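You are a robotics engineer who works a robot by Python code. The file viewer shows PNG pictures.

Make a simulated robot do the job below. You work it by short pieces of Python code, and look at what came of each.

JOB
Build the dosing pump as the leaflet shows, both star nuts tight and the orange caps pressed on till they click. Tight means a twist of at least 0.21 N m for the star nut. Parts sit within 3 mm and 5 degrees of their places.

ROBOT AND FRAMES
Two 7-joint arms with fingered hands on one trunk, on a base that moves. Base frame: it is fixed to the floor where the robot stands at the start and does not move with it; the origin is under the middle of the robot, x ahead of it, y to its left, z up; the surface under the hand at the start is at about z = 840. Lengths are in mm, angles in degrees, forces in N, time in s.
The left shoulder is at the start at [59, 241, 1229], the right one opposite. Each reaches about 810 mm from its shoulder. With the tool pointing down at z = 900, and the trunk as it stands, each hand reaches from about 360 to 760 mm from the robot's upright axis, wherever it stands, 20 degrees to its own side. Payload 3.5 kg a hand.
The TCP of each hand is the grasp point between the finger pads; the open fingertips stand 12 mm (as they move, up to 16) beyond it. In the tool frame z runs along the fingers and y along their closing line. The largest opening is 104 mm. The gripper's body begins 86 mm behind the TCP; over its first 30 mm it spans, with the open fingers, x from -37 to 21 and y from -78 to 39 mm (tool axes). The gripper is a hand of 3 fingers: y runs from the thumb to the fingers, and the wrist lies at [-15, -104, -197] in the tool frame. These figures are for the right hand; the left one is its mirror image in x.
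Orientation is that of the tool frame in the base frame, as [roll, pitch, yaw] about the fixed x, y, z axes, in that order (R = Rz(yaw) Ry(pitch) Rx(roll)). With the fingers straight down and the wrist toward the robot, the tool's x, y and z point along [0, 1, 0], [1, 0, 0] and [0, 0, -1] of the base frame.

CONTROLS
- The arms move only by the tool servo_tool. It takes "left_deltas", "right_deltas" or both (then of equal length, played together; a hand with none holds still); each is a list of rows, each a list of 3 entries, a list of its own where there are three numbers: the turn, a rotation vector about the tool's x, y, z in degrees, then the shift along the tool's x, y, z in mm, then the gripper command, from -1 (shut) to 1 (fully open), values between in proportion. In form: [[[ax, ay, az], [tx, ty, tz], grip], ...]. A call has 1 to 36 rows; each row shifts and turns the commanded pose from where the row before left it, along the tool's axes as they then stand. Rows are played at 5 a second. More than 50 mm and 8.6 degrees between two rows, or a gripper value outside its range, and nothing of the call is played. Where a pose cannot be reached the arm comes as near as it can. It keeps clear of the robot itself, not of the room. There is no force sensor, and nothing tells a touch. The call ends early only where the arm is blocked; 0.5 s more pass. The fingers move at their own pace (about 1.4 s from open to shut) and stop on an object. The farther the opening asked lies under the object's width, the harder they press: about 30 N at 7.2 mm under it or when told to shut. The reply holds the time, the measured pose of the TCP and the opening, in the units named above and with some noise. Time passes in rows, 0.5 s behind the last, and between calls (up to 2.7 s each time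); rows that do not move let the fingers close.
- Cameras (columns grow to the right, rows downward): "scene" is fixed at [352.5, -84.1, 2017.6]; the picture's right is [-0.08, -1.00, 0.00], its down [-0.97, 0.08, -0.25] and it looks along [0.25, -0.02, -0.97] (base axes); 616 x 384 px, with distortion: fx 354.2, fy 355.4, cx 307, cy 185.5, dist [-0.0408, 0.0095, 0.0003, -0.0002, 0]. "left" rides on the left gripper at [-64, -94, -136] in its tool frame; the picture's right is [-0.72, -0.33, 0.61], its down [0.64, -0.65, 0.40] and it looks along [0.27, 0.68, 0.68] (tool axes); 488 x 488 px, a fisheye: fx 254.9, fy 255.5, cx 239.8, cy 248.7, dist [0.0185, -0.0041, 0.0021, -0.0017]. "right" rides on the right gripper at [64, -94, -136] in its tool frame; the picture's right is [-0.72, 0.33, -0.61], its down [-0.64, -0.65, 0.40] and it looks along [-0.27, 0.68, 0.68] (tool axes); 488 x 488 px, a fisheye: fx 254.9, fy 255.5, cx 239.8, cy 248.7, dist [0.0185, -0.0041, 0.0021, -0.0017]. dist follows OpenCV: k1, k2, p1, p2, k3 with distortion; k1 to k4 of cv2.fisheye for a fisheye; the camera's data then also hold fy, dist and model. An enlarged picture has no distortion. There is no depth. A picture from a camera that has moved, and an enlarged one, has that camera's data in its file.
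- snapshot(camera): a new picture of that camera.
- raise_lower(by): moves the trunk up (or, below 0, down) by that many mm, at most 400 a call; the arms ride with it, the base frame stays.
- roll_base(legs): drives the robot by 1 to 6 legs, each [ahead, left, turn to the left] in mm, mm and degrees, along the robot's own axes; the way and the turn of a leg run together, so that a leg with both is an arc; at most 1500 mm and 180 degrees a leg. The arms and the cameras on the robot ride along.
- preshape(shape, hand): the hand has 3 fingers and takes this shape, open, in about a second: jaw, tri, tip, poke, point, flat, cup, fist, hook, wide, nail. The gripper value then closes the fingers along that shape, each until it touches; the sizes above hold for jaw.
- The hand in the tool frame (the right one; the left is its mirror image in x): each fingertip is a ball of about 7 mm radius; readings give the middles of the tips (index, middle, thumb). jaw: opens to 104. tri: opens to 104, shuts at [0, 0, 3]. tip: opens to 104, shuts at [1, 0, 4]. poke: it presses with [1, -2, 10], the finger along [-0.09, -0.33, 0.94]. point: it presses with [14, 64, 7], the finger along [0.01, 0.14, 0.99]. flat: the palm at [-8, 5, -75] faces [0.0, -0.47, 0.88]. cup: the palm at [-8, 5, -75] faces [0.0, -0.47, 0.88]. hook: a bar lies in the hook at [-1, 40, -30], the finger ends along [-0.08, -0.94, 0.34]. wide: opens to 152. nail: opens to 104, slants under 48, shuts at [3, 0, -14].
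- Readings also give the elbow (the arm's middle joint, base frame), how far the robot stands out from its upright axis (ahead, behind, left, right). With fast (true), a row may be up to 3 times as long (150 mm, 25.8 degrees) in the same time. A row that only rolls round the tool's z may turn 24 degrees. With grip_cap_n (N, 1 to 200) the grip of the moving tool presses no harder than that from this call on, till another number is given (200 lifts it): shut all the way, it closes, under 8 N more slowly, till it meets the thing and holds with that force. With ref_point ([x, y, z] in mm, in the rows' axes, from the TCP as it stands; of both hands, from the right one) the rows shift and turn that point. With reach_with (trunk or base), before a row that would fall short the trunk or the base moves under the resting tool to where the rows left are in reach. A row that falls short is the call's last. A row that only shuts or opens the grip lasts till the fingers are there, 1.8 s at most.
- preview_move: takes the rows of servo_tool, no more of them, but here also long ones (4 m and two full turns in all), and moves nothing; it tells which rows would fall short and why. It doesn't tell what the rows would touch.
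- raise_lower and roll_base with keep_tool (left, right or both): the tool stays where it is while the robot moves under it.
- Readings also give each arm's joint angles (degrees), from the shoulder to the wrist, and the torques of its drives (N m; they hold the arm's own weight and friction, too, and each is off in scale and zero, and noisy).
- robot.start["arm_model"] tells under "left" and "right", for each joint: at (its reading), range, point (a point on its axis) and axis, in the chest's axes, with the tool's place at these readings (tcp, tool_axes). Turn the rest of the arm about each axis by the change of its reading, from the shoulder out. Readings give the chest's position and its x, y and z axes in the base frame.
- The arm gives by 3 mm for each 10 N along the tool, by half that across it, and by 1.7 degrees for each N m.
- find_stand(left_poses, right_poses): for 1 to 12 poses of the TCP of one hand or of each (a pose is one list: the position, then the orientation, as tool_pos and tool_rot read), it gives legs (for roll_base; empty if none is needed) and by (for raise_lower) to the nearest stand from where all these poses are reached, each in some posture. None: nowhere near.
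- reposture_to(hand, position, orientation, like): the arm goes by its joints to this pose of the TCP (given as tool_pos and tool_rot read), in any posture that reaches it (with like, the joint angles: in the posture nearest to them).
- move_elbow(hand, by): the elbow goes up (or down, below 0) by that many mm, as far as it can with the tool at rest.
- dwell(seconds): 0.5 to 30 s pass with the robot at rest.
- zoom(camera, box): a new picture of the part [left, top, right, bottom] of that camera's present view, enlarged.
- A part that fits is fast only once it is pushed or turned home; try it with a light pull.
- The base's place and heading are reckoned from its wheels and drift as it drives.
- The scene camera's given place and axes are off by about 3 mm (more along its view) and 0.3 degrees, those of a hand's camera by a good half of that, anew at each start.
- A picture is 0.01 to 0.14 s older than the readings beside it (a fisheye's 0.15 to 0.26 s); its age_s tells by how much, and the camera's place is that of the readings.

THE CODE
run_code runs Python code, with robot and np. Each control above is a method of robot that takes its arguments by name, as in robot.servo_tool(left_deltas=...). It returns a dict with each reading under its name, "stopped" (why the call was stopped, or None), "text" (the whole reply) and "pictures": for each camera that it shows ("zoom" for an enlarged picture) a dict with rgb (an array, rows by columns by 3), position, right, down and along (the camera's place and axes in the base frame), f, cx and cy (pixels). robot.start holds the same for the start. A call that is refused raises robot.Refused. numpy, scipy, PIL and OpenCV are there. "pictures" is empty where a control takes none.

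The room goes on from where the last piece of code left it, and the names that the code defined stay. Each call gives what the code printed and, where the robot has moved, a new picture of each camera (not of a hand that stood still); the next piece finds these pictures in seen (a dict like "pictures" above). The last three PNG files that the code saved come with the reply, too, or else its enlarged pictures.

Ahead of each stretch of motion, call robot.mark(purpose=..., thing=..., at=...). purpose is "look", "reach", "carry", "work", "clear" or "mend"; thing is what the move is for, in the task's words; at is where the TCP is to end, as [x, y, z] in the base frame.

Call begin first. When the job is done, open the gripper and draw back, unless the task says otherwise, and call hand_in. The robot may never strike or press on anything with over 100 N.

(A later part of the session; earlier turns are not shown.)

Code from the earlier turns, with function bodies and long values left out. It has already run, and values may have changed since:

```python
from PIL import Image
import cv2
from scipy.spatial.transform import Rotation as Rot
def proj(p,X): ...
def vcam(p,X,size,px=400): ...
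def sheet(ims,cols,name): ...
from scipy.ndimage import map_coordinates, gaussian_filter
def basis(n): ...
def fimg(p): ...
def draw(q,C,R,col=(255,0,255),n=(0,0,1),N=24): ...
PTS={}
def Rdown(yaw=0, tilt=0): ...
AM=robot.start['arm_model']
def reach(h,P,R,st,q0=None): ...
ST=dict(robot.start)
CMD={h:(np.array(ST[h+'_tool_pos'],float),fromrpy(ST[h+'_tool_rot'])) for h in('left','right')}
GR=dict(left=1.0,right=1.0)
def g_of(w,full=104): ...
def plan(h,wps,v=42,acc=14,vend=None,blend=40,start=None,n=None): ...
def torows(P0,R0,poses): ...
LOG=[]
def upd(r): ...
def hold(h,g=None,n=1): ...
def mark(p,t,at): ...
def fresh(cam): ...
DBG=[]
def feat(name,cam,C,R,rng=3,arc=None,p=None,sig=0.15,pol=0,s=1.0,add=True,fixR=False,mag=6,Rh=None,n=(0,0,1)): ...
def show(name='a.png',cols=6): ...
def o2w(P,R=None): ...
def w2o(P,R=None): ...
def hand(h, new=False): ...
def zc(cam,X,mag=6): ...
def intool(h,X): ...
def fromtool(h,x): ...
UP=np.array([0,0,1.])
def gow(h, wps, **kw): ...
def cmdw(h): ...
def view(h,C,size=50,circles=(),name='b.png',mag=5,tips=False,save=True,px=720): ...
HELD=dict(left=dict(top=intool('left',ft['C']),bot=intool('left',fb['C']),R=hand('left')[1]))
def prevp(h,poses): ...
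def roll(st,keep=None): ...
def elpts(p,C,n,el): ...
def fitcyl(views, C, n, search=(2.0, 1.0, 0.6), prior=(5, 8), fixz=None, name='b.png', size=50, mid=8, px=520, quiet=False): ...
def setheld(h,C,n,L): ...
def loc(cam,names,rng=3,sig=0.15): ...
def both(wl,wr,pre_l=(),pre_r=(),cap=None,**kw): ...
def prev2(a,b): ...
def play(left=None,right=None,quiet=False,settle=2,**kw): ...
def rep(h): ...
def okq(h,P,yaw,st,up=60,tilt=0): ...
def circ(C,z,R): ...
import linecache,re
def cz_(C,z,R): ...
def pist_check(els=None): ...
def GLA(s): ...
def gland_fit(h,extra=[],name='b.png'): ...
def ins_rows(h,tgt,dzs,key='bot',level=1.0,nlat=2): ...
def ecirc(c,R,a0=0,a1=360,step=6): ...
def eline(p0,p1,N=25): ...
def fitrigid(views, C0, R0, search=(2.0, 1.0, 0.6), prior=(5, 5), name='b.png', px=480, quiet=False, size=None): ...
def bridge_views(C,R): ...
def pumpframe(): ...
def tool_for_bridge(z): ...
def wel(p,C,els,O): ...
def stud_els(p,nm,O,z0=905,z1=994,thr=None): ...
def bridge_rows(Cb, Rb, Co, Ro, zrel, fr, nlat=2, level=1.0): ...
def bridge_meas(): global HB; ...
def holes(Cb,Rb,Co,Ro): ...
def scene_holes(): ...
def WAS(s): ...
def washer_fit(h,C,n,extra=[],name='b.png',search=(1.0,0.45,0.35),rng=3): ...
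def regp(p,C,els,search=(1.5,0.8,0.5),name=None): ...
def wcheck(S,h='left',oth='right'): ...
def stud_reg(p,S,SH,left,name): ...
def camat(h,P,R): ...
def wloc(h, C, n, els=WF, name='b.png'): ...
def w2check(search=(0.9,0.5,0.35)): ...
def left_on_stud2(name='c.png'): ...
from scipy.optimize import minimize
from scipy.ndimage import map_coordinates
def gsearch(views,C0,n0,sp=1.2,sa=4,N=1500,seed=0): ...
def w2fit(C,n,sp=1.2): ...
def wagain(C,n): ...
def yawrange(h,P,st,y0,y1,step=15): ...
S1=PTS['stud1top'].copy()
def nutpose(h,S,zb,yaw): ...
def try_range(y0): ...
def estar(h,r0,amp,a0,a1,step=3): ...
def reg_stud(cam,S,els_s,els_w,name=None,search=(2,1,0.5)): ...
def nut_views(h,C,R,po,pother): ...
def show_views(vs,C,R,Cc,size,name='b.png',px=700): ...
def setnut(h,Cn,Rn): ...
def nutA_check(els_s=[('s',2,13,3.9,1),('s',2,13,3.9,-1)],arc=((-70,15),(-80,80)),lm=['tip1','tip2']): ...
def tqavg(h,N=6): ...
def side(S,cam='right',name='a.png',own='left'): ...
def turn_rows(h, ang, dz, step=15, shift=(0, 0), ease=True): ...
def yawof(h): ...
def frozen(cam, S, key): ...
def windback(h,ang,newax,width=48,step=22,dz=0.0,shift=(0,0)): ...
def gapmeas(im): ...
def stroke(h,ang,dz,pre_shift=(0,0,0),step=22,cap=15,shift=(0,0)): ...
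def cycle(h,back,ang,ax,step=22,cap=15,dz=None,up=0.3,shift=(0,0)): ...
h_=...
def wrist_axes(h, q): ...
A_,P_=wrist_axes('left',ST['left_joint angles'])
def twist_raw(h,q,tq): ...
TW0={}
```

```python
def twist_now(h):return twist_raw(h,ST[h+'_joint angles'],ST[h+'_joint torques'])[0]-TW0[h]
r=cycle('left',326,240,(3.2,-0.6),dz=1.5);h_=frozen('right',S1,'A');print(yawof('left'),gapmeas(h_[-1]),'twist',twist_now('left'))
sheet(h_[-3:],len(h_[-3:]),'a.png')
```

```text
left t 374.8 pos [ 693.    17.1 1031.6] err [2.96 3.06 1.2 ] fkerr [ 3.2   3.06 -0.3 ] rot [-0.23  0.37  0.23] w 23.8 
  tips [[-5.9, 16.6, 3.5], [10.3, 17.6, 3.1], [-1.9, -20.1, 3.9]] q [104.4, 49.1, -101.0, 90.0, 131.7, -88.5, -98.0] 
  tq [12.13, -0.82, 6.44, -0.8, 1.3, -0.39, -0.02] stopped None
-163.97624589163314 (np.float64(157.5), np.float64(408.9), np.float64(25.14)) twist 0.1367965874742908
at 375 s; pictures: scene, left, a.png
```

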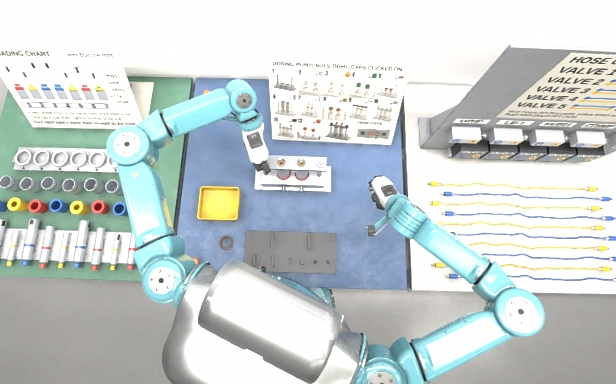

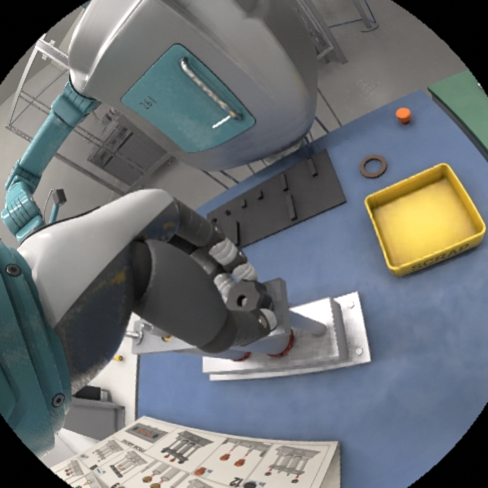

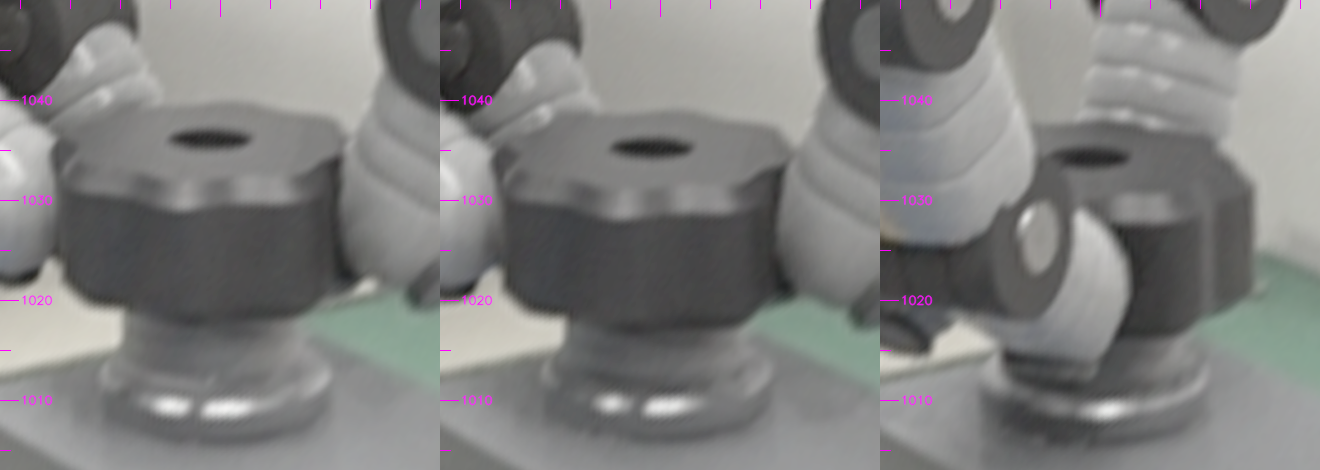

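```python
def nutphase(h,S,ztop,show_=None):
    # heading of the star's lobes in the tool frame (mod 45), from the hand's own camera
    fresh(h);Ph,Rh=hand(h);C=np.array([S[0],S[1],ztop]);p=zc(h,C,6);f=feat('h',h,C,4.26,3,p=p,add=False);C=f['C']
    img=gaussian_filter(np.sqrt(fimg(p).astype(float).clip(0,None)).mean(2),1.2);gy,gx=np.gradient(img);gm=np.hypot(gx,gy)
    d=p['position']-C;a0=np.degrees(np.arctan2(d[1],d[0]));s=1 if h=='left' else -1;best=[]
    for ph in np.arange(0,45,0.5):
        sc=0
        for hh,r0,am,(x,y) in((0,14.1,0.9,(115,215)),(0,14.1,0.9,(0,70)),(1.8,15.75,0.95,(5,75))):
            th=np.radians(a0+s*np.arange(x,y,2.));r=r0+am*np.cos(8*(th-np.radians(ph)));X=C+np.c_[r*np.cos(th),r*np.sin(th),0*th-hh]
            sc+=np.sqrt(map_coordinates(gm,proj(p,X)[:,::-1].T,order=1)).sum()
        best.append(sc)
    ph=np.arange(0,45,0.5)[int(np.argmax(best))];yw=np.degrees(np.arctan2(Rh[1,1],Rh[0,1]))
    q=vcam(p,C-[0,0,4],56,440);q['rgb']=np.ascontiguousarray(np.clip(255*(q['rgb']/255.)**0.7,0,255).astype(np.uint8))
    th=np.radians(np.arange(0,360,6.));r=14.1+0.9*np.cos(8*(th-np.radians(ph)))
    for u,v in proj(q,C+np.c_[r*np.cos(th),r*np.sin(th),0*th]):cv2.circle(q['rgb'],(int(u),int(v)),1,(255,0,255),-1)
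    NPH.append(q['rgb']);return round(float(ph),1),round(float((ph-yw)%45),1)
NPH=[]
print(nutphase('left',S1,1035.5))
play(left=turn_rows('left',20,0.05,step=10),settle=1,quiet=True);print(yawof('left'),'twist',twist_now('left'),nutphase('left',S1,1035.5),ST['left_fingertips'])
sheet(NPH,len(NPH),'a.png')
```

```text
h         left  [ 692.81   17.15 1035.5 ] R 4.33 rms 0.04 n 72/72
(38.5, 22.2)
h         left  [ 692.53   16.55 1035.5 ] R 4.35 rms 0.05 n 72/72
176.02375410836683 twist 0.27007143943475237 (22.0, 25.3) [[-5.3, 16.2, 4.6], [10.3, 17.6, 3.1], [-2.1, -19.3, 1.6]]
at 376 s; pictures: scene, left, a.png
```

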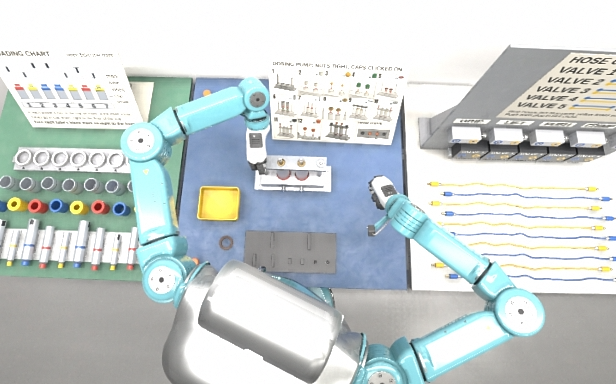

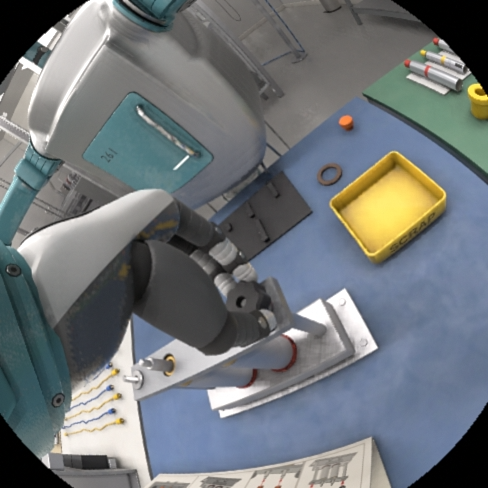

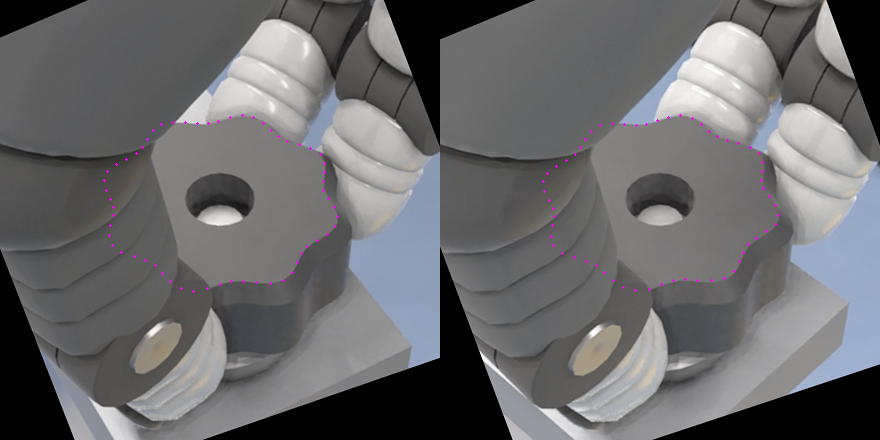

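```python
play(left=turn_rows('left',14,0.05,step=7),settle=1,quiet=True,grip_cap_n=18);t=[twist_now('left')]
print(yawof('left'),'twist',t,nutphase('left',S1,1035.5),ST['left_fingertips'],ST['left_joint torques'])
h_=frozen('right',S1,'A');sheet(NPH,len(NPH),'a.png');sheet(h_[-2:],2,'b.png');print(gapmeas(h_[-1]))
```

```text
h         left  [ 691.79   16.47 1035.5 ] R 4.34 rms 0.07 n 70/72
162.02375410836686 twist [np.float64(0.3142033491809623)] (10.5, 27.9) [[-5.3, 16.2, 4.6], [10.3, 17.6, 3.1], [-3.3, -19.4, 3.1]] [12.6, -0.81, 6.44, -1.18, 1.19, -0.21, -0.31]
(np.float64(153.2), np.float64(404.5), np.float64(25.12))
at 376 s; pictures: scene, left, a.png, b.png
```

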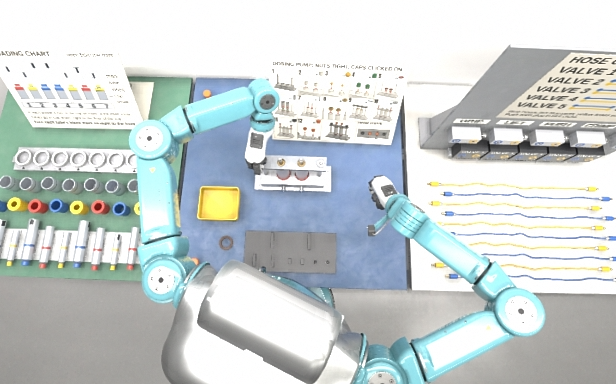

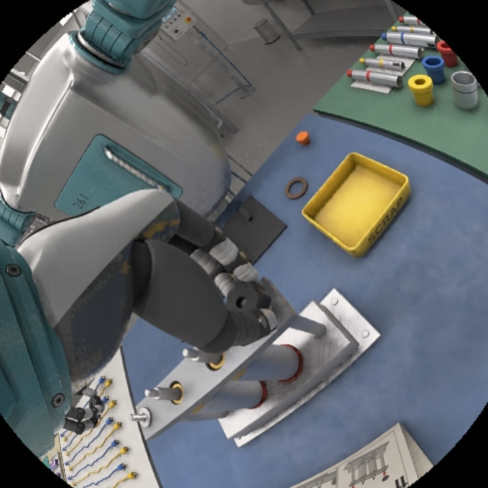

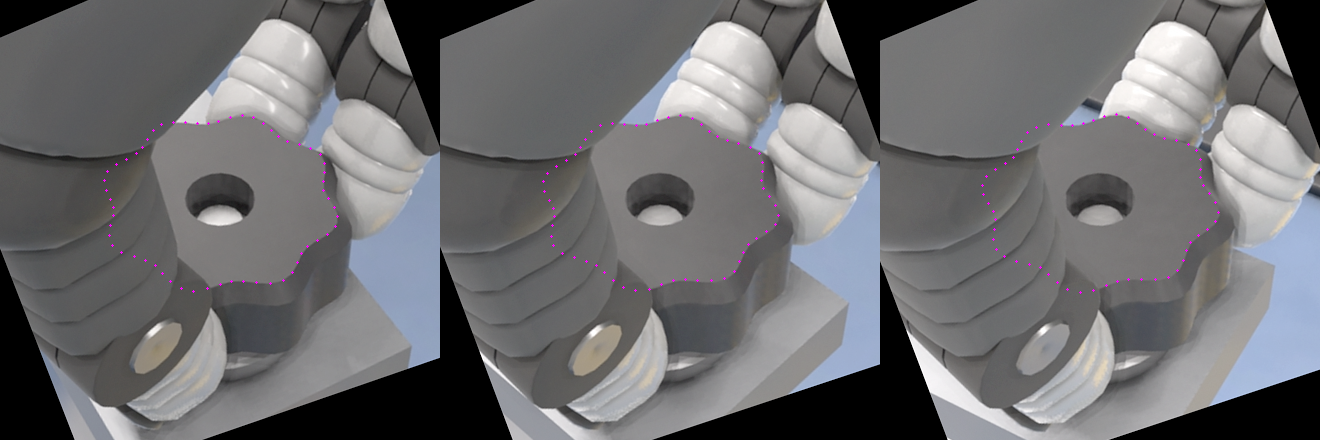

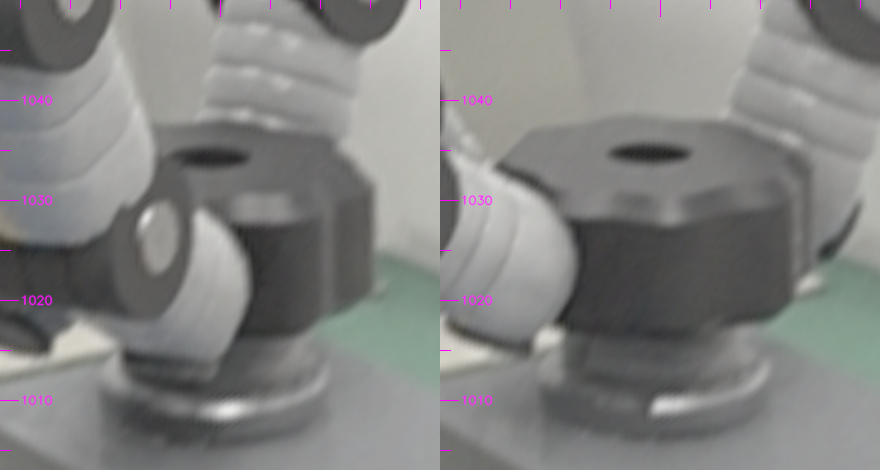

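```python
play(left=turn_rows('left',12,0.03,step=6),settle=1,quiet=True,grip_cap_n=20);t=[twist_now('left')]
upd(robot.dwell(seconds=0.5));t.append(twist_now('left'))
print(yawof('left'),'twist',np.round(t,2),nutphase('left',S1,1035.5),ST['left_fingertips'],ST['left_joint torques'])
sheet(NPH[-3:],3,'a.png')
```

```text
h         left  [ 692.42   16.99 1035.5 ] R 4.34 rms 0.08 n 69/72
150.02375410836686 twist [0.3  0.34] (5.0, 34.3) [[-5.3, 16.2, 4.6], [11.4, 16.7, 3.2], [-3.5, -19.8, 3.0]] [12.2, -1.73, 5.87, -0.52, 1.52, -0.17, -0.4]
at 378 s; pictures: scene, left, a.png
```

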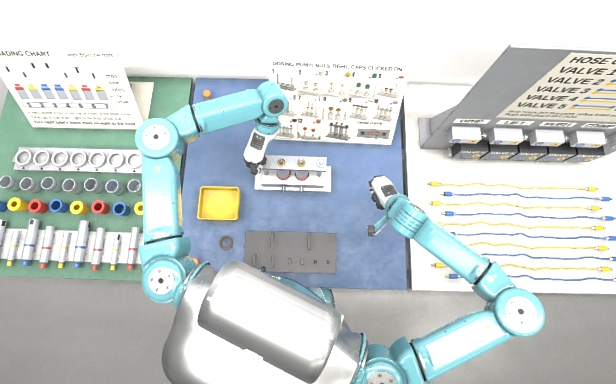

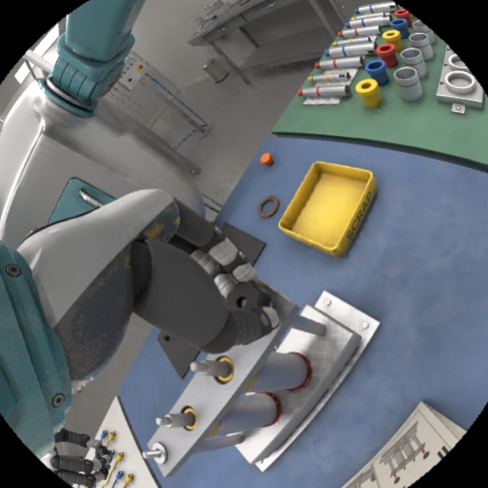

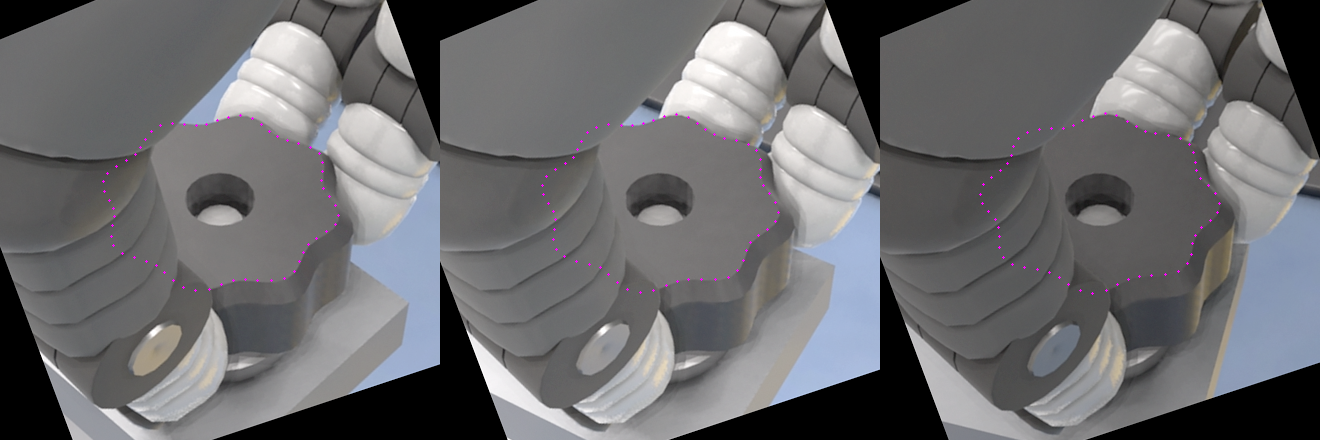

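```python
S2=PTS['stud2top'].copy()
Pl0,Rl0=cmdw('left');Pr0,Rr0=cmdw('right')
pre=hold('left',g_of(48),1)
a=pre+plan('left',gow('left',[(Pl0+[0,0,40],Rl0,g_of(48)),((770,60,1070),Rdown(-160)),((860,100,1020),Rdown(-105),g_of(44))]),start=pre[-1],v=40,blend=20)
def right_plan(y0):
    Pt,Rt=nutpose('right',S2,1041,y0);nw=max(0,len(a)-12)
    b=hold('right',None,nw)+plan('right',gow('right',[((610,-240,1060),Rdown(y0*0.7)),(Pt+[-12,-16,8],Rt),(Pt-[1,0,1],Rt)]),v=36,acc=10,blend=30,n=len(a)-nw+2)
    aa=a+[a[-1]]*(len(b)-len(a))
    ys=np.arange(y0,-221,-15);b2=[w2o(*nutpose('right',S2,1017,y))+(-1,) for y in ys]
    bb=b[::2]+[b[-1]]+b2;a2=aa[::2]+[aa[-1]]*(1+len(b2))
    t=robot.preview_move(left_deltas=torows(*CMD['left'],a2),right_deltas=torows(*CMD['right'],bb))['text']
    m=re.search(r'row (\d+): ([^(]*)',t);k=int(m.group(1))-1-(len(bb)-len(b2)) if m else None
    print(y0,len(aa),t[:60].split('\n')[0],'| first bad',None if m is None else (ys[k] if k>=0 else 'carry %d'%k),m and m.group(2)[:50]);return aa,b
for y0 in(30,40,50):right_plan(y0)
```

```text
30 22 right hand would fall short: row 22, 23, 24, 25, 26, 27, 28, | first bad -105 joint 2, 6 at its end 
40 22 right hand would fall short: row 10, 11, 12, 13, 23, 24, 25, | first bad carry -3 joint 7 at its end 
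50 22 right hand would fall short: row 9, 10, 11, 12, 13, 14, 24,  | first bad carry -4 joint 7 at its end
at 378 s; pictures: scene
```

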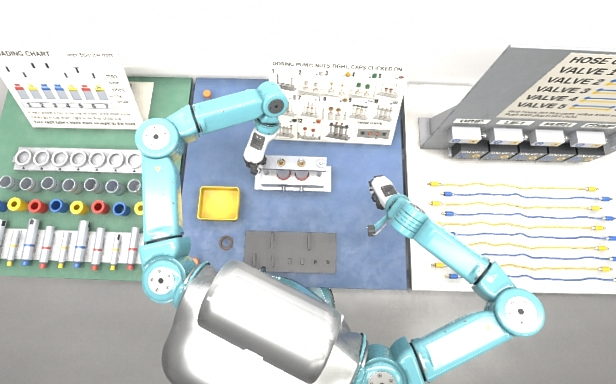

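```python
def yr_ik(h,P,st,q0,y0,y1,step):
    q=np.array(q0,float);last=None
    for y in np.arange(y0,y1+np.sign(step)*1e-6,step):
        q2,err,mg=reach(h,np.array(P,float),Rdown(y),st,q)
        if np.linalg.norm(err)>1.0:break
        q=q2;last=y
    return last
qR=[100,15,-95,70,-110,62,-130];qL=[95,10,-78,55,58,-68,40]
for st in [(120,-60,25),(130,-40,15),(140,-20,10),(120,-20,5),(150,-30,20),(160,0,25),(130,-25,-6),(100,-40,10)]:
    s4=st+(0,)
    def e(h,P,y,q):q2,err,mg=reach(h,np.array(P,float),Rdown(y),s4,np.array(q,float));return '%.0f/%.0f'%(np.linalg.norm(err),mg)
    print(st,'R range',yr_ik('right',(673,-158,1034),s4,qR,0,100,10),yr_ik('right',(673,-158,1034),s4,qR,0,-300,-10),'capB',[e('left',(424.5,264.6,857),y,[80,50,-80,120,40,-70,70]) for y in(0,-30)],'rod2',[e('left',(681,-101,1052),y,qL) for y in(-25,-40)],'rod1',e('left',(686,-40,1052),-25,qL))
```

```text
(120, -60, 25) R range 50.0 -290.0 capB ['0/19', '0/27'] rod2 ['77/0', '87/0'] rod1 0/4
(130, -40, 15) R range 50.0 -290.0 capB ['0/8', '0/15'] rod2 ['0/8', '0/9'] rod1 0/19
(140, -20, 10) R range 50.0 -290.0 capB ['0/2', '0/9'] rod2 ['0/13', '0/15'] rod1 0/24
(120, -20, 5) R range 40.0 -130.0 capB ['0/2', '0/9'] rod2 ['0/19', '0/21'] rod1 0/30
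(150, -30, 20) R range 50.0 -290.0 capB ['0/8', '0/15'] rod2 ['0/1', '0/2'] rod1 0/12
(160, 0, 25) R range 50.0 -290.0 capB ['0/9', '0/15'] rod2 ['112/0', '104/0'] rod1 0/0
(130, -25, -6) R range 40.0 -110.0 capB ['36/0', '0/3'] rod2 ['0/37', '0/40'] rod1 0/40
(100, -40, 10) R range 40.0 -120.0 capB ['0/10', '0/17'] rod2 ['0/12', '0/13'] rod1 0/22
at 378 s; pictures: none, as the robot has not moved
```

```python
Rl=Rdown(-15);Pl=np.array([1019.5,219.5,893.0])-Rl@np.array([1.8,-1.2,0])-[2,3.5,-2]
pre=hold('left',g_of(48),1)
a=pre+plan('left',gow('left',[(Pl0+[0,0,42],Rl0,g_of(48)),((790,80,1070),Rdown(-135)),((920,170,1010),Rdown(-55),g_of(44)),(Pl+[-10,-4,35],Rl),(Pl,Rl)]),start=pre[-1],v=48,blend=20)
print(len(a),prevp('left',a),okq('left',Pl-[0,0,36],-15,None,20))
for x in a[::2]:print(np.round(o2w(x[0])),np.round(np.degrees(np.arctan2(x[1][1,1],x[1][0,1]))))
```

```text
29 every row is in reach X(row 1: joint 6, 7 at its end (1 is at
[ 691.   17. 1030.] 150.0
[ 692.   18. 1067.] 150.0
[ 712.   30. 1072.] 166.0
[ 734.   45. 1071.] -177.0
[ 757.   59. 1071.] -160.0
[ 780.   74. 1070.] -143.0
[ 806.   91. 1063.] -126.0
[ 834.  110. 1050.] -108.0
[ 862.  130. 1037.] -91.0
[ 890.  149. 1024.] -74.0
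[ 918.  168. 1011.] -57.0
[955. 186. 978.] -39.0
[990. 202. 946.] -23.0
[1011.  211.  918.] -15.0
[1018.  214.  895.] -15.0
at 378 s; pictures: scene
```

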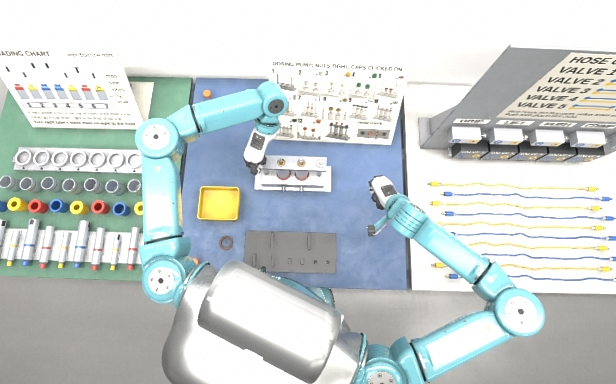

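```python
print(prevp('left',a+[w2o(Pl-[0,0,36],Rl)+(0,)]))
mark('reach','first orange cap',Pl)
play(left=a,settle=3)
DBG.clear();fresh('left');fresh('right')
h_=frozen('right',S1,'A');Image.fromarray(h_[-1]).save('c.png');print(gapmeas(h_[-1]))
C=np.array([1019.8,219.3,864.0]);p=zc('left',C,5)
q=vcam(p,C-[0,0,8],70,700);draw(q,C,11.3,N=36);draw(q,C-[0,0,10],13,N=36);draw(q,np.array([C[0],C[1],840.3]),9,N=36);Image.fromarray(q['rgb']).save('a.png')
```

```text
every row is in reach
left t 385.8 pos [1022.1  214.5  894.7] err [ 1.17  4.95 -0.21] fkerr [0.3  4.75 0.02] rot [0.1  0.39 0.34] w 44.8 
  tips [[-6.4, 28.9, 4.3], [10.7, 29.4, 3.5], [-0.5, -30.1, 2.8]] q [88.7, 49.0, -114.7, 36.0, 115.4, -31.9, -4.6] 
  tq [13.37, 2.13, 4.18, -3.76, 0.26, 0.55, -0.01] stopped None
(np.float64(154.6), np.float64(406.4), np.float64(25.17))
at 386 s; pictures: scene, left, c.png, a.png
```

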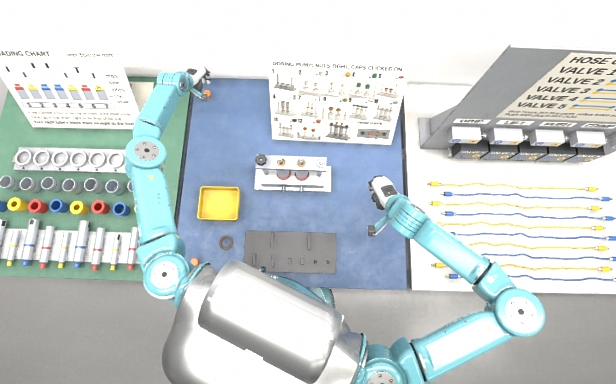

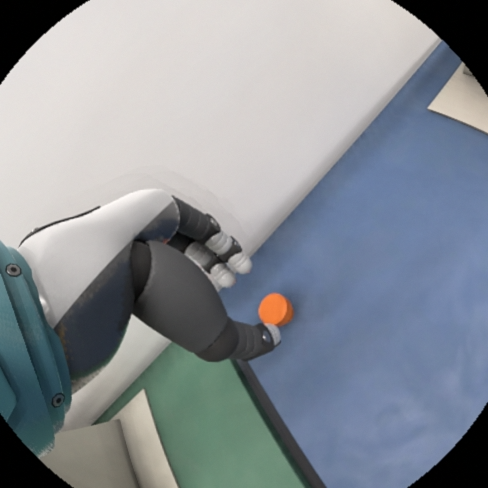

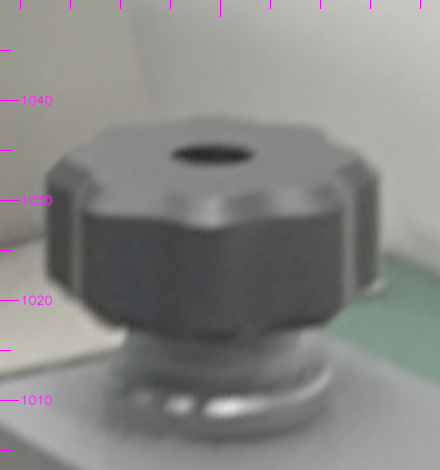

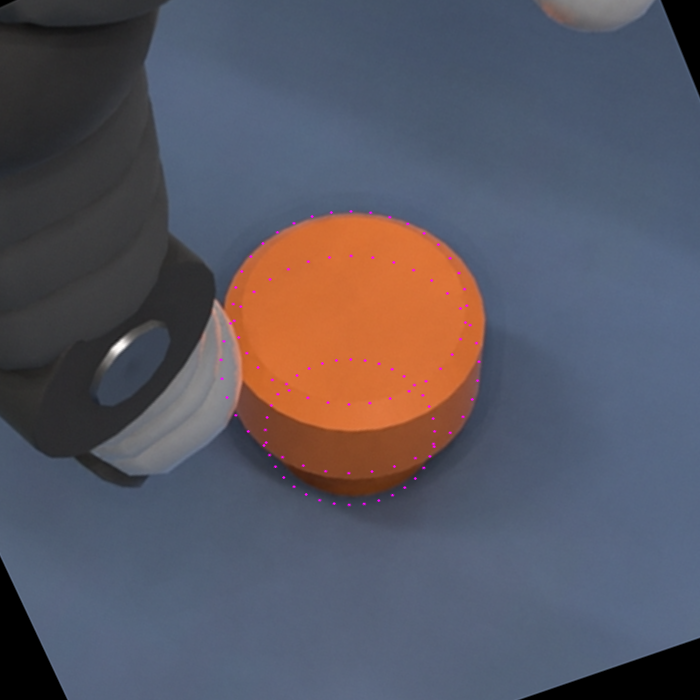

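```python
fresh('scene');ps=zc('scene',[1019.5,219.5,860],6)
fs=feat('cap','scene',[1019.5,219.5,860.6],13.0,2,p=ps,add=False,arc=None)
p=zc('left',C,6)
f0=feat('cap','left',[1019.5,219.0,862.3],11.3,2.5,p=p,add=False)
def circ_at(p,C,R,z,arc):
    C2,_=fitcyl([(p,[('c',0,R,arc)],0.01)],[C[0],C[1],z],UP,search=(1.2,0.6,0.4),prior=(3,0.001),fixz=(z,0.001),name=None,quiet=True);return C2
Ct=f0['C'].copy()
ims=[]
q=vcam(p,Ct-[0,0,8],44,700)
for h_,R_ in((0,11.3),(1.7,13),(10,13),(22,8.5)):draw(q,Ct-[0,0,h_],R_,N=36)
ims.append(q['rgb'])
q=vcam(ps,Ct-[0,0,8],44,700)
for h_,R_ in((0,11.3),(1.7,13),(10,13),(22,8.5)):draw(q,Ct-[0,0,h_],R_,N=36)
ims.append(q['rgb']);sheet(ims,2,'a.png');print(intool('left',Ct))
```

```text
cap       scene [1020.09  219.38  860.6 ] R 13.08 rms 0.13 n 56/60
cap       left  [1019.5   218.82  862.3 ] R 12.76 rms 0.08 n 65/72
[ 0.4   0.07 32.65]
at 386 s; pictures: a.png
```

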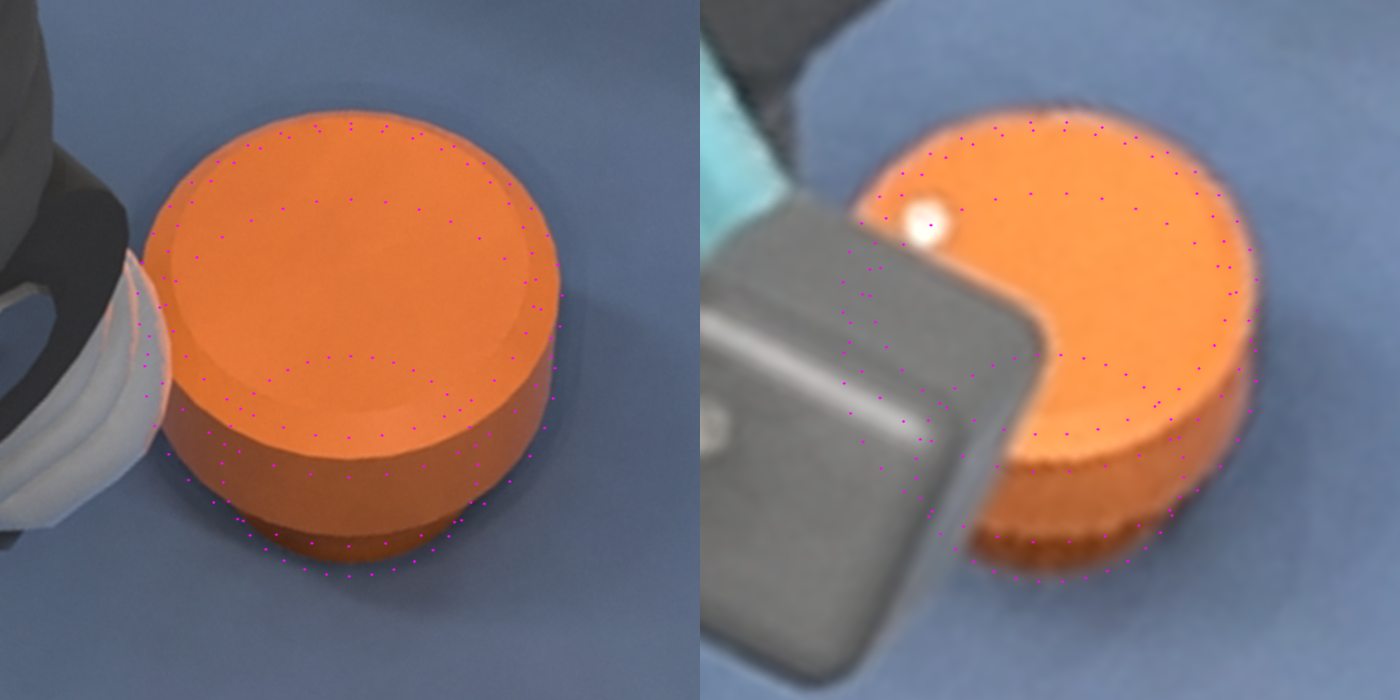

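```python
CAP=np.array([1020.6,219.2,862.4]);it=intool('left',CAP);print(it)
Pl0,Rl0=cmdw('left');dl=hand('left')[1]@(it-[1.8,-0.8,-2.4]);print(dl)
a=plan('left',gow('left',[(Pl0+dl*[1,1,0.45],Rl0),(Pl0+dl,Rl0)]),v=14,acc=8,vend=3,n=5);a=a+[a[-1],(a[-1][0],a[-1][1],-1)]
print(prevp('left',a))
mark('reach','first orange cap',Pl0+dl)
play(left=a,grip_cap_n=12,settle=2)
fresh('left');view('left',CAP-[0,0,5],70,name='a.png');print(intool('left',CAP))
```

```text
[ 1.05  1.04 32.55]
[  1.46  -1.11 -34.96]
every row is in reach
left t 389.3 pos [1021.6  213.6  857.7] err [-0.78  5.16 -2.25] fkerr [-0.79  5.02 -2.45] rot [0.1  0.39 0.34] w 16.6 
  tips [[-6.1, 13.2, 4.0], [10.8, 15.4, 3.2], [0.4, -19.9, 3.4]] q [79.7, 42.8, -106.5, 22.8, 121.3, -32.4, -15.5] 
  tq [14.23, 3.85, 3.16, -3.51, 0.24, 0.34, 0.03] stopped None
[ 1.39  1.08 -4.77]
at 389 s; pictures: scene, left, a.png
```

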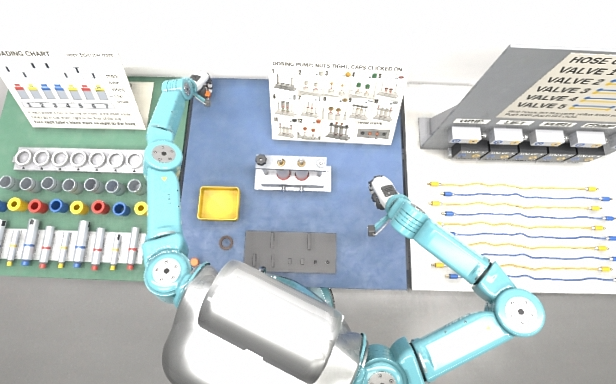

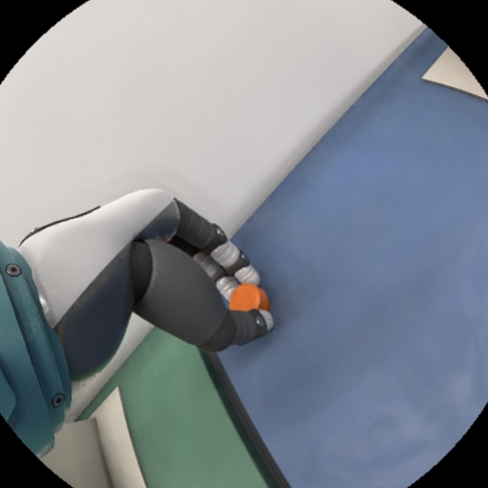

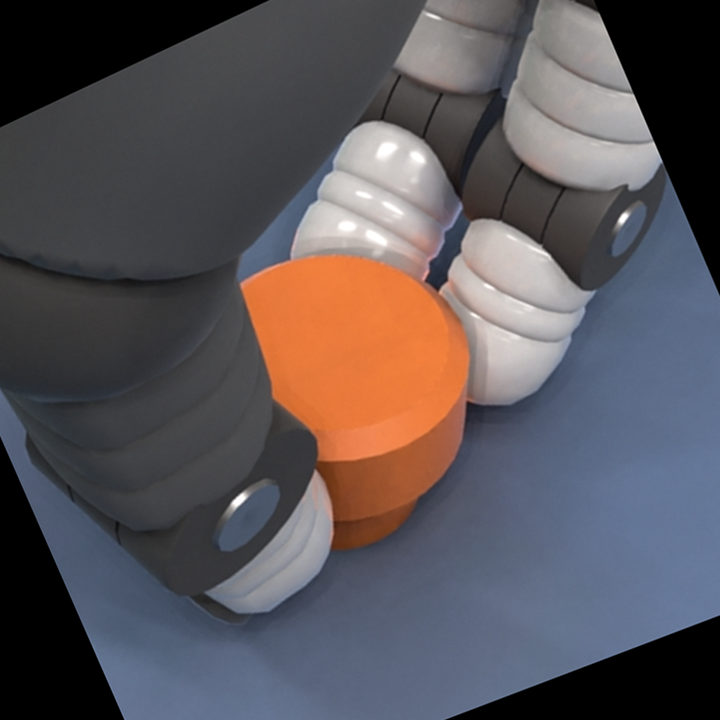

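```python
HELD['left']=dict(top=np.array([2.0,-1.5,-4.5]),bot=np.array([2.0,-1.5,17.5]),n=np.array([0,0,-1.]),L=22.)
Pl0,Rl0=cmdw('left');Pr0,Rr0=cmdw('right');Pt,Rt=nutpose('right',S2,1058,25)
a,b=both([(Pl0+[-8,0,50],Rl0),((850,180,1000),Rdown(-35)),((690,135,1030),Rdown(-55))],[((605,-245,1070),Rdown(18)),(Pt,Rt)],v=40,acc=10,blend=35)
print(len(a),prev2(a,b))
mark('carry','second star nut',Pt)
play(left=a,right=b,settle=1)
G=(130,-35,13)
for st in [G,(135,-38,12),(125,-35,14)]:
    print(st,'R',yawrange('right',(673,-158,1034),st,20,-290),yawrange('right',(673,-158,1034),st,20,70,10),'capB',okq('left',(424.5,264.6,857),-30,st,120),'rod2',okq('left',(681,-101,1050),-30,st,30),'rod1',okq('left',(686,-40,1050),-25,st,30))
```

```text
15 every row is in reach
left 
left t 392.8 pos [ 695.1  135.6 1029.9] err [ 2.7   3.61 -0.01] fkerr [ 2.1  2.8 -0.3] rot [-0.01  0.36  0.44] w 16.2 
  tips [[-5.9, 9.7, 2.9], [10.8, 15.4, 3.2], [-1.7, -19.1, 2.9]] q [117.1, 97.8, -108.9, 135.1, 81.6, -57.2, 13.4] 
  tq [4.81, -1.67, 5.92, -0.98, 0.06, 0.48, 0.05] stopped None
right t 392.8 pos [ 674.5 -157.8 1077. ] err [2.12 0.18 0.71] fkerr [0.49 0.31 0.32] rot [-0.24 -0.44 -0.15] w 22.9 
  tips [[5.8, 17.3, 4.5], [-10.9, 19.3, 3.0], [-0.7, -21.0, 2.8]] q [111.3, 14.5, -99.8, 93.5, -94.9, 50.3, -148.4] 
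  tq [13.47, 0.22, 6.32, -1.34, -0.43, -0.6, 0.19] stopped None
(130, -35, 13) R all (60.0, 'joint 7 at its end ') capB ok rod2 X(row 1: the arm would meet the other a rod1 X(row 1: the arm would meet the other a
(135, -38, 12) R all (60.0, 'joint 7 at its end ') capB ok rod2 X(row 1: the arm would meet the other a rod1 X(row 1: the arm would meet the other a
(125, -35, 14) R all (60.0, 'joint 7 at its end ') capB ok rod2 X(row 1: the arm would meet the other a rod1 X(row 1: the arm would meet the other a
at 393 s; pictures: scene, right, left
```

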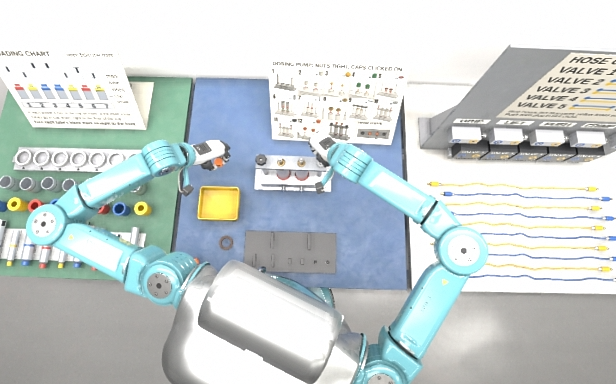

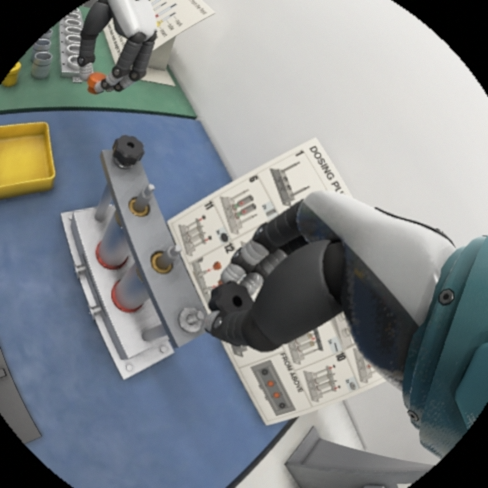

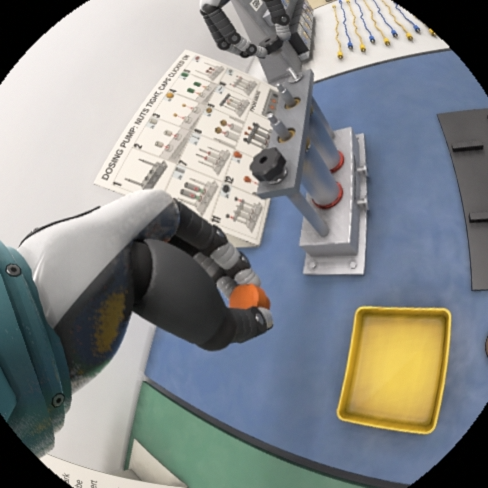

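```python
fresh('left');fresh('right')
C=fromtool('left',[6,-2,-4.5]);p=zc('left',C,5)
f=feat('cap','left',C-[0,0,1.8],12.9,4,p=p,add=False);print(intool('left',f['C']))
sheet([vcam(p,C-[0,0,6],70,640)['rgb'],vcam(zc('right',C,6),C-[0,0,6],70,640)['rgb']],2,'a.png')
```

```text
cap       left  [ 694.69  140.43 1032.64] R 12.49 rms 0.17 n 43/55
[ 2.87 -0.49 -2.68]
at 393 s; pictures: a.png
```

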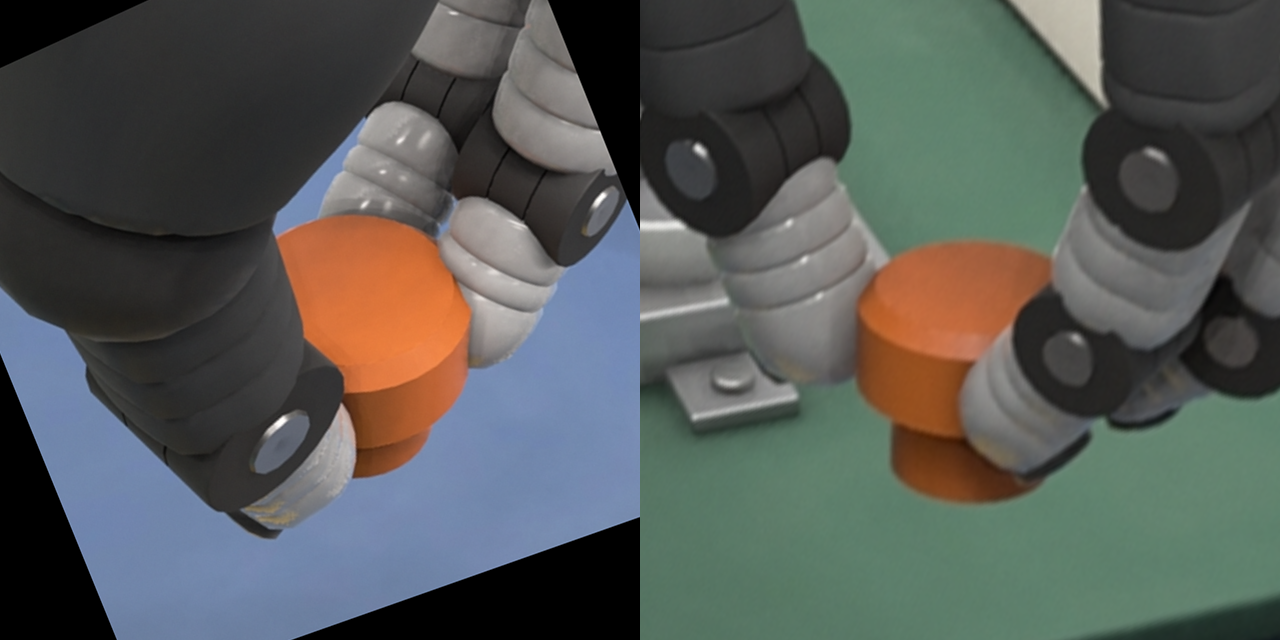

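```python
def CAPE(s):
    m=lambda a,b:(-b,-a) if s>0 else (a,b)
    return [('c',1.8,12.9,m(-5,115)),('c',1.0,12.2,m(140,215)),('c',10.6,12.9,m(-5,60)),('c',22,8.5,m(-5,60))]
def gsearch(views,C0,n0,sp=1.2,sa=4,N=1500,seed=0):
    G=[]
    for p,els in views:
        im=np.sqrt(fimg(p).astype(float).clip(0,None));im=gaussian_filter(im,(1.0,1.0,0));G.append([(np.gradient(im[...,c],axis=1),np.gradient(im[...,c],axis=0)) for c in (0,2)])
    e1,e2,n0=basis(n0)
    def un(x):
        nn=n0+np.radians(x[3])*e1+np.radians(x[4])*e2;return C0+x[:3],nn/np.linalg.norm(nn)
    def sc(x):
        C,nn=un(x);s=0
        for (p,els),gs in zip(views,G):
            XT=[elpts(p,C,nn,el) for el in els];X=np.concatenate([a for a,b in XT]);T=np.concatenate([b for a,b in XT])
            uv=proj(p,np.r_[X,X+0.1*T]);t=uv[len(X):]-uv[:len(X)];uv=uv[:len(X)];t/=np.linalg.norm(t,axis=1)[:,None]
            g=sum(np.abs(-t[:,1]*map_coordinates(gx,uv[:,::-1].T,order=1)+t[:,0]*map_coordinates(gy,uv[:,::-1].T,order=1)) for gx,gy in gs)
            s+=np.sqrt(g).mean()
        return -s
    rg=np.random.default_rng(seed);Xs=rg.normal(size=(N,5))*[sp,sp,sp,sa,sa]*0.7;v=np.array([sc(x) for x in Xs]);best=[]
    for i in np.argsort(v)[:8]:
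        r=minimize(sc,Xs[i],method='Nelder-Mead',options=dict(initial_simplex=Xs[i]+np.r_[np.zeros((1,5)),np.diag([.3,.3,.3,2,2])],xatol=0.03,fatol=1e-4,maxfev=250));best.append((r.fun,r.x))
    best.sort(key=lambda t:t[0]);print('  scores',np.round([b[0] for b in best[:5]],3));return un(best[0][1])
C=fromtool('left',[3,-1,-4.3]);p=zc('left',C,5);pr=zc('right',C,6)
eS=[('c',1.8,12.9,(-90,0)),('c',0,11.2,(150,250)),('c',10.6,12.9,(-80,-10)),('c',22,8.5,(-85,30))]
C,n=gsearch([(p,CAPE(-1)),(pr,eS)],C,UP,2.0)
C,n=fitcyl([(p,CAPE(-1),0.01),(pr,eS,0.7)],C,n,search=(0.5,0.35),size=56,mid=9,px=640,prior=(2,6));print(intool('left',C),hand('left')[1].T@n)
setheld('left',C,n,22.);REFCAP=robot.zoom(camera='left',box=[205,255,295,345])['pictures']['zoom']['rgb']
```

```text
scores [-1.4 -1.4 -1.4 -1.4 -1.4]
C [ 694.84  140.53 1034.13] tilt(x,y) deg [2.82 2.46] sd [0.22 0.14 0.29 0.24 0.41] shifts [ 0.   -0.    0.75 -0.16] inl 128/138
[ 3.04 -0.49 -4.17] [ 0.06 -0.01 -1.  ]
at 393 s; pictures: b.png
```

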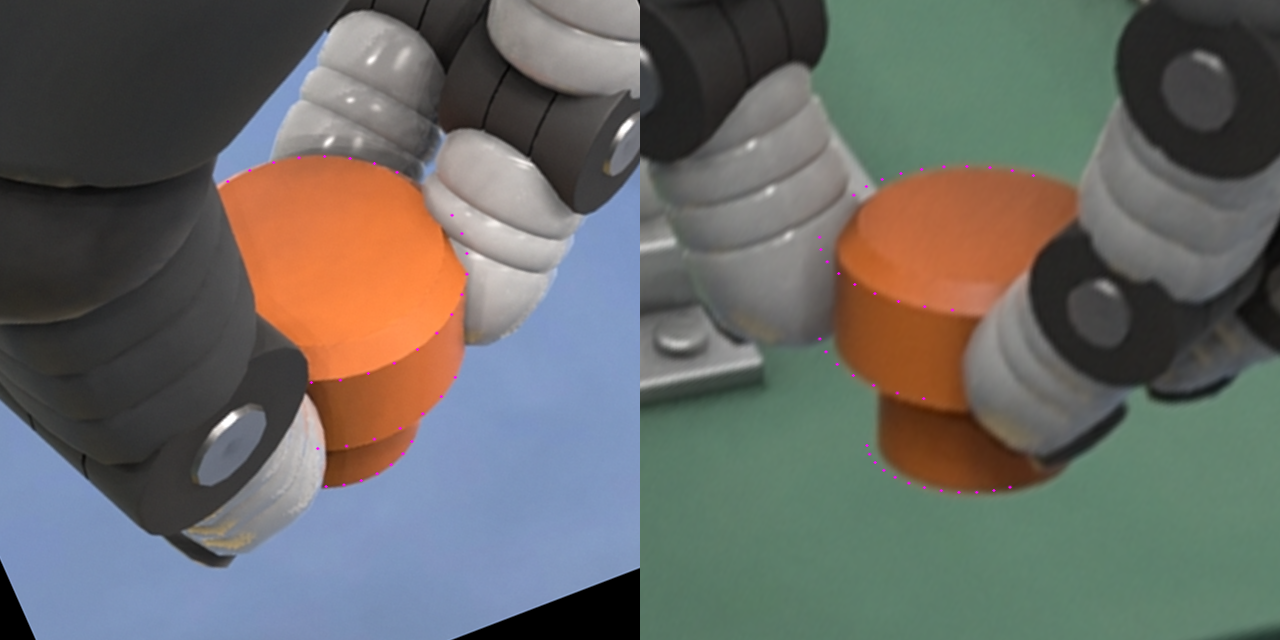

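```python
play(left=hold('left',-1,1),settle=0,grip_cap_n=6)
mark('carry','second star nut',cmdw('right')[0])
r=roll(G,'both');print(r['text'][:300]);upd(robot.dwell(seconds=0.5));rep('left');rep('right')
DBG.clear();fresh('left');fresh('right')
now=robot.zoom(camera='left',box=[205,255,295,345])['pictures']['zoom']['rgb'];sheet([REFCAP,now],2,'b.png')
loc('right',['tip1','tip2'],rng=8);show()
```

```text
left t 393.5 pos [ 694.9  135.6 1029.9] err [ 2.5   3.61 -0.01] fkerr [ 2.08  3.23 -0.29] rot [-0.01  0.36  0.44] w 16.3 
  tips [[-6.1, 12.3, 3.9], [10.7, 16.3, 4.1], [-0.2, -17.8, 2.7]] q [117.1, 97.9, -108.9, 135.1, 81.6, -57.2, 13.4] 
  tq [4.91, -2.19, 5.99, -1.43, 0.09, 0.45, 0.0] stopped None
leg [-69.2 -66.3  41.1] -> [129.1 -39.7  11.8] None 399.6
time: 399.6
left_tool_pos: [698.2, 125.8, 1030.6]
left_tool_rot: [-179.5, 0.3, 34.1]
left_width: 15.5
left_shape: jaw
left_fingertips: [[-6.1, 12.3, 3.9], [10.7, 16.3, 4.1], [-0.2, -17.8, 2.7]]
left_joint angles: [102.6, 21.9, -100.3, 69.0, 114.7, -51.3, -27.8]
left_joint torques: [16.39, 1.64, 6.31
left t 400.1 pos [ 698.   125.9 1030.7] err [-0.2  0.1  0.1] fkerr [-1.08 -0.38 -0.67] rot [ 0.06 -0.08 -0.  ] w 15.5 
  tips [[-6.1, 12.3, 3.9], [10.7, 16.3, 4.1], [-0.2, -17.8, 2.7]] q [102.6, 21.9, -100.4, 69.0, 114.7, -51.2, -27.8] 
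  tq [15.92, 1.61, 6.49, -2.19, 0.4, 0.37, 0.03] stopped None
right t 400.1 pos [ 670.3 -165.8 1078.2] err [-0.1 -0.2  0.2] fkerr [-0.44 -0.63 -0.79] rot [-0.   0.  -0.1] w 22.8 
  tips [[5.8, 17.3, 4.5], [-10.9, 19.3, 3.0], [1.2, -21.1, 2.9]] q [121.0, 59.6, -109.7, 118.5, -107.6, 60.8, -127.1] 
  tq [10.22, -3.17, 6.3, -1.05, -0.57, -0.43, 0.14] stopped None
tip1      right [ 687.37  -40.88 1042.04] R 2.74 rms 0.04 n 68/68
tip2      right [ 682.21  -96.65 1042.15] R 2.71 rms 0.20 n 41/58
at 400 s; pictures: scene, right, left, b.png, a.png
```

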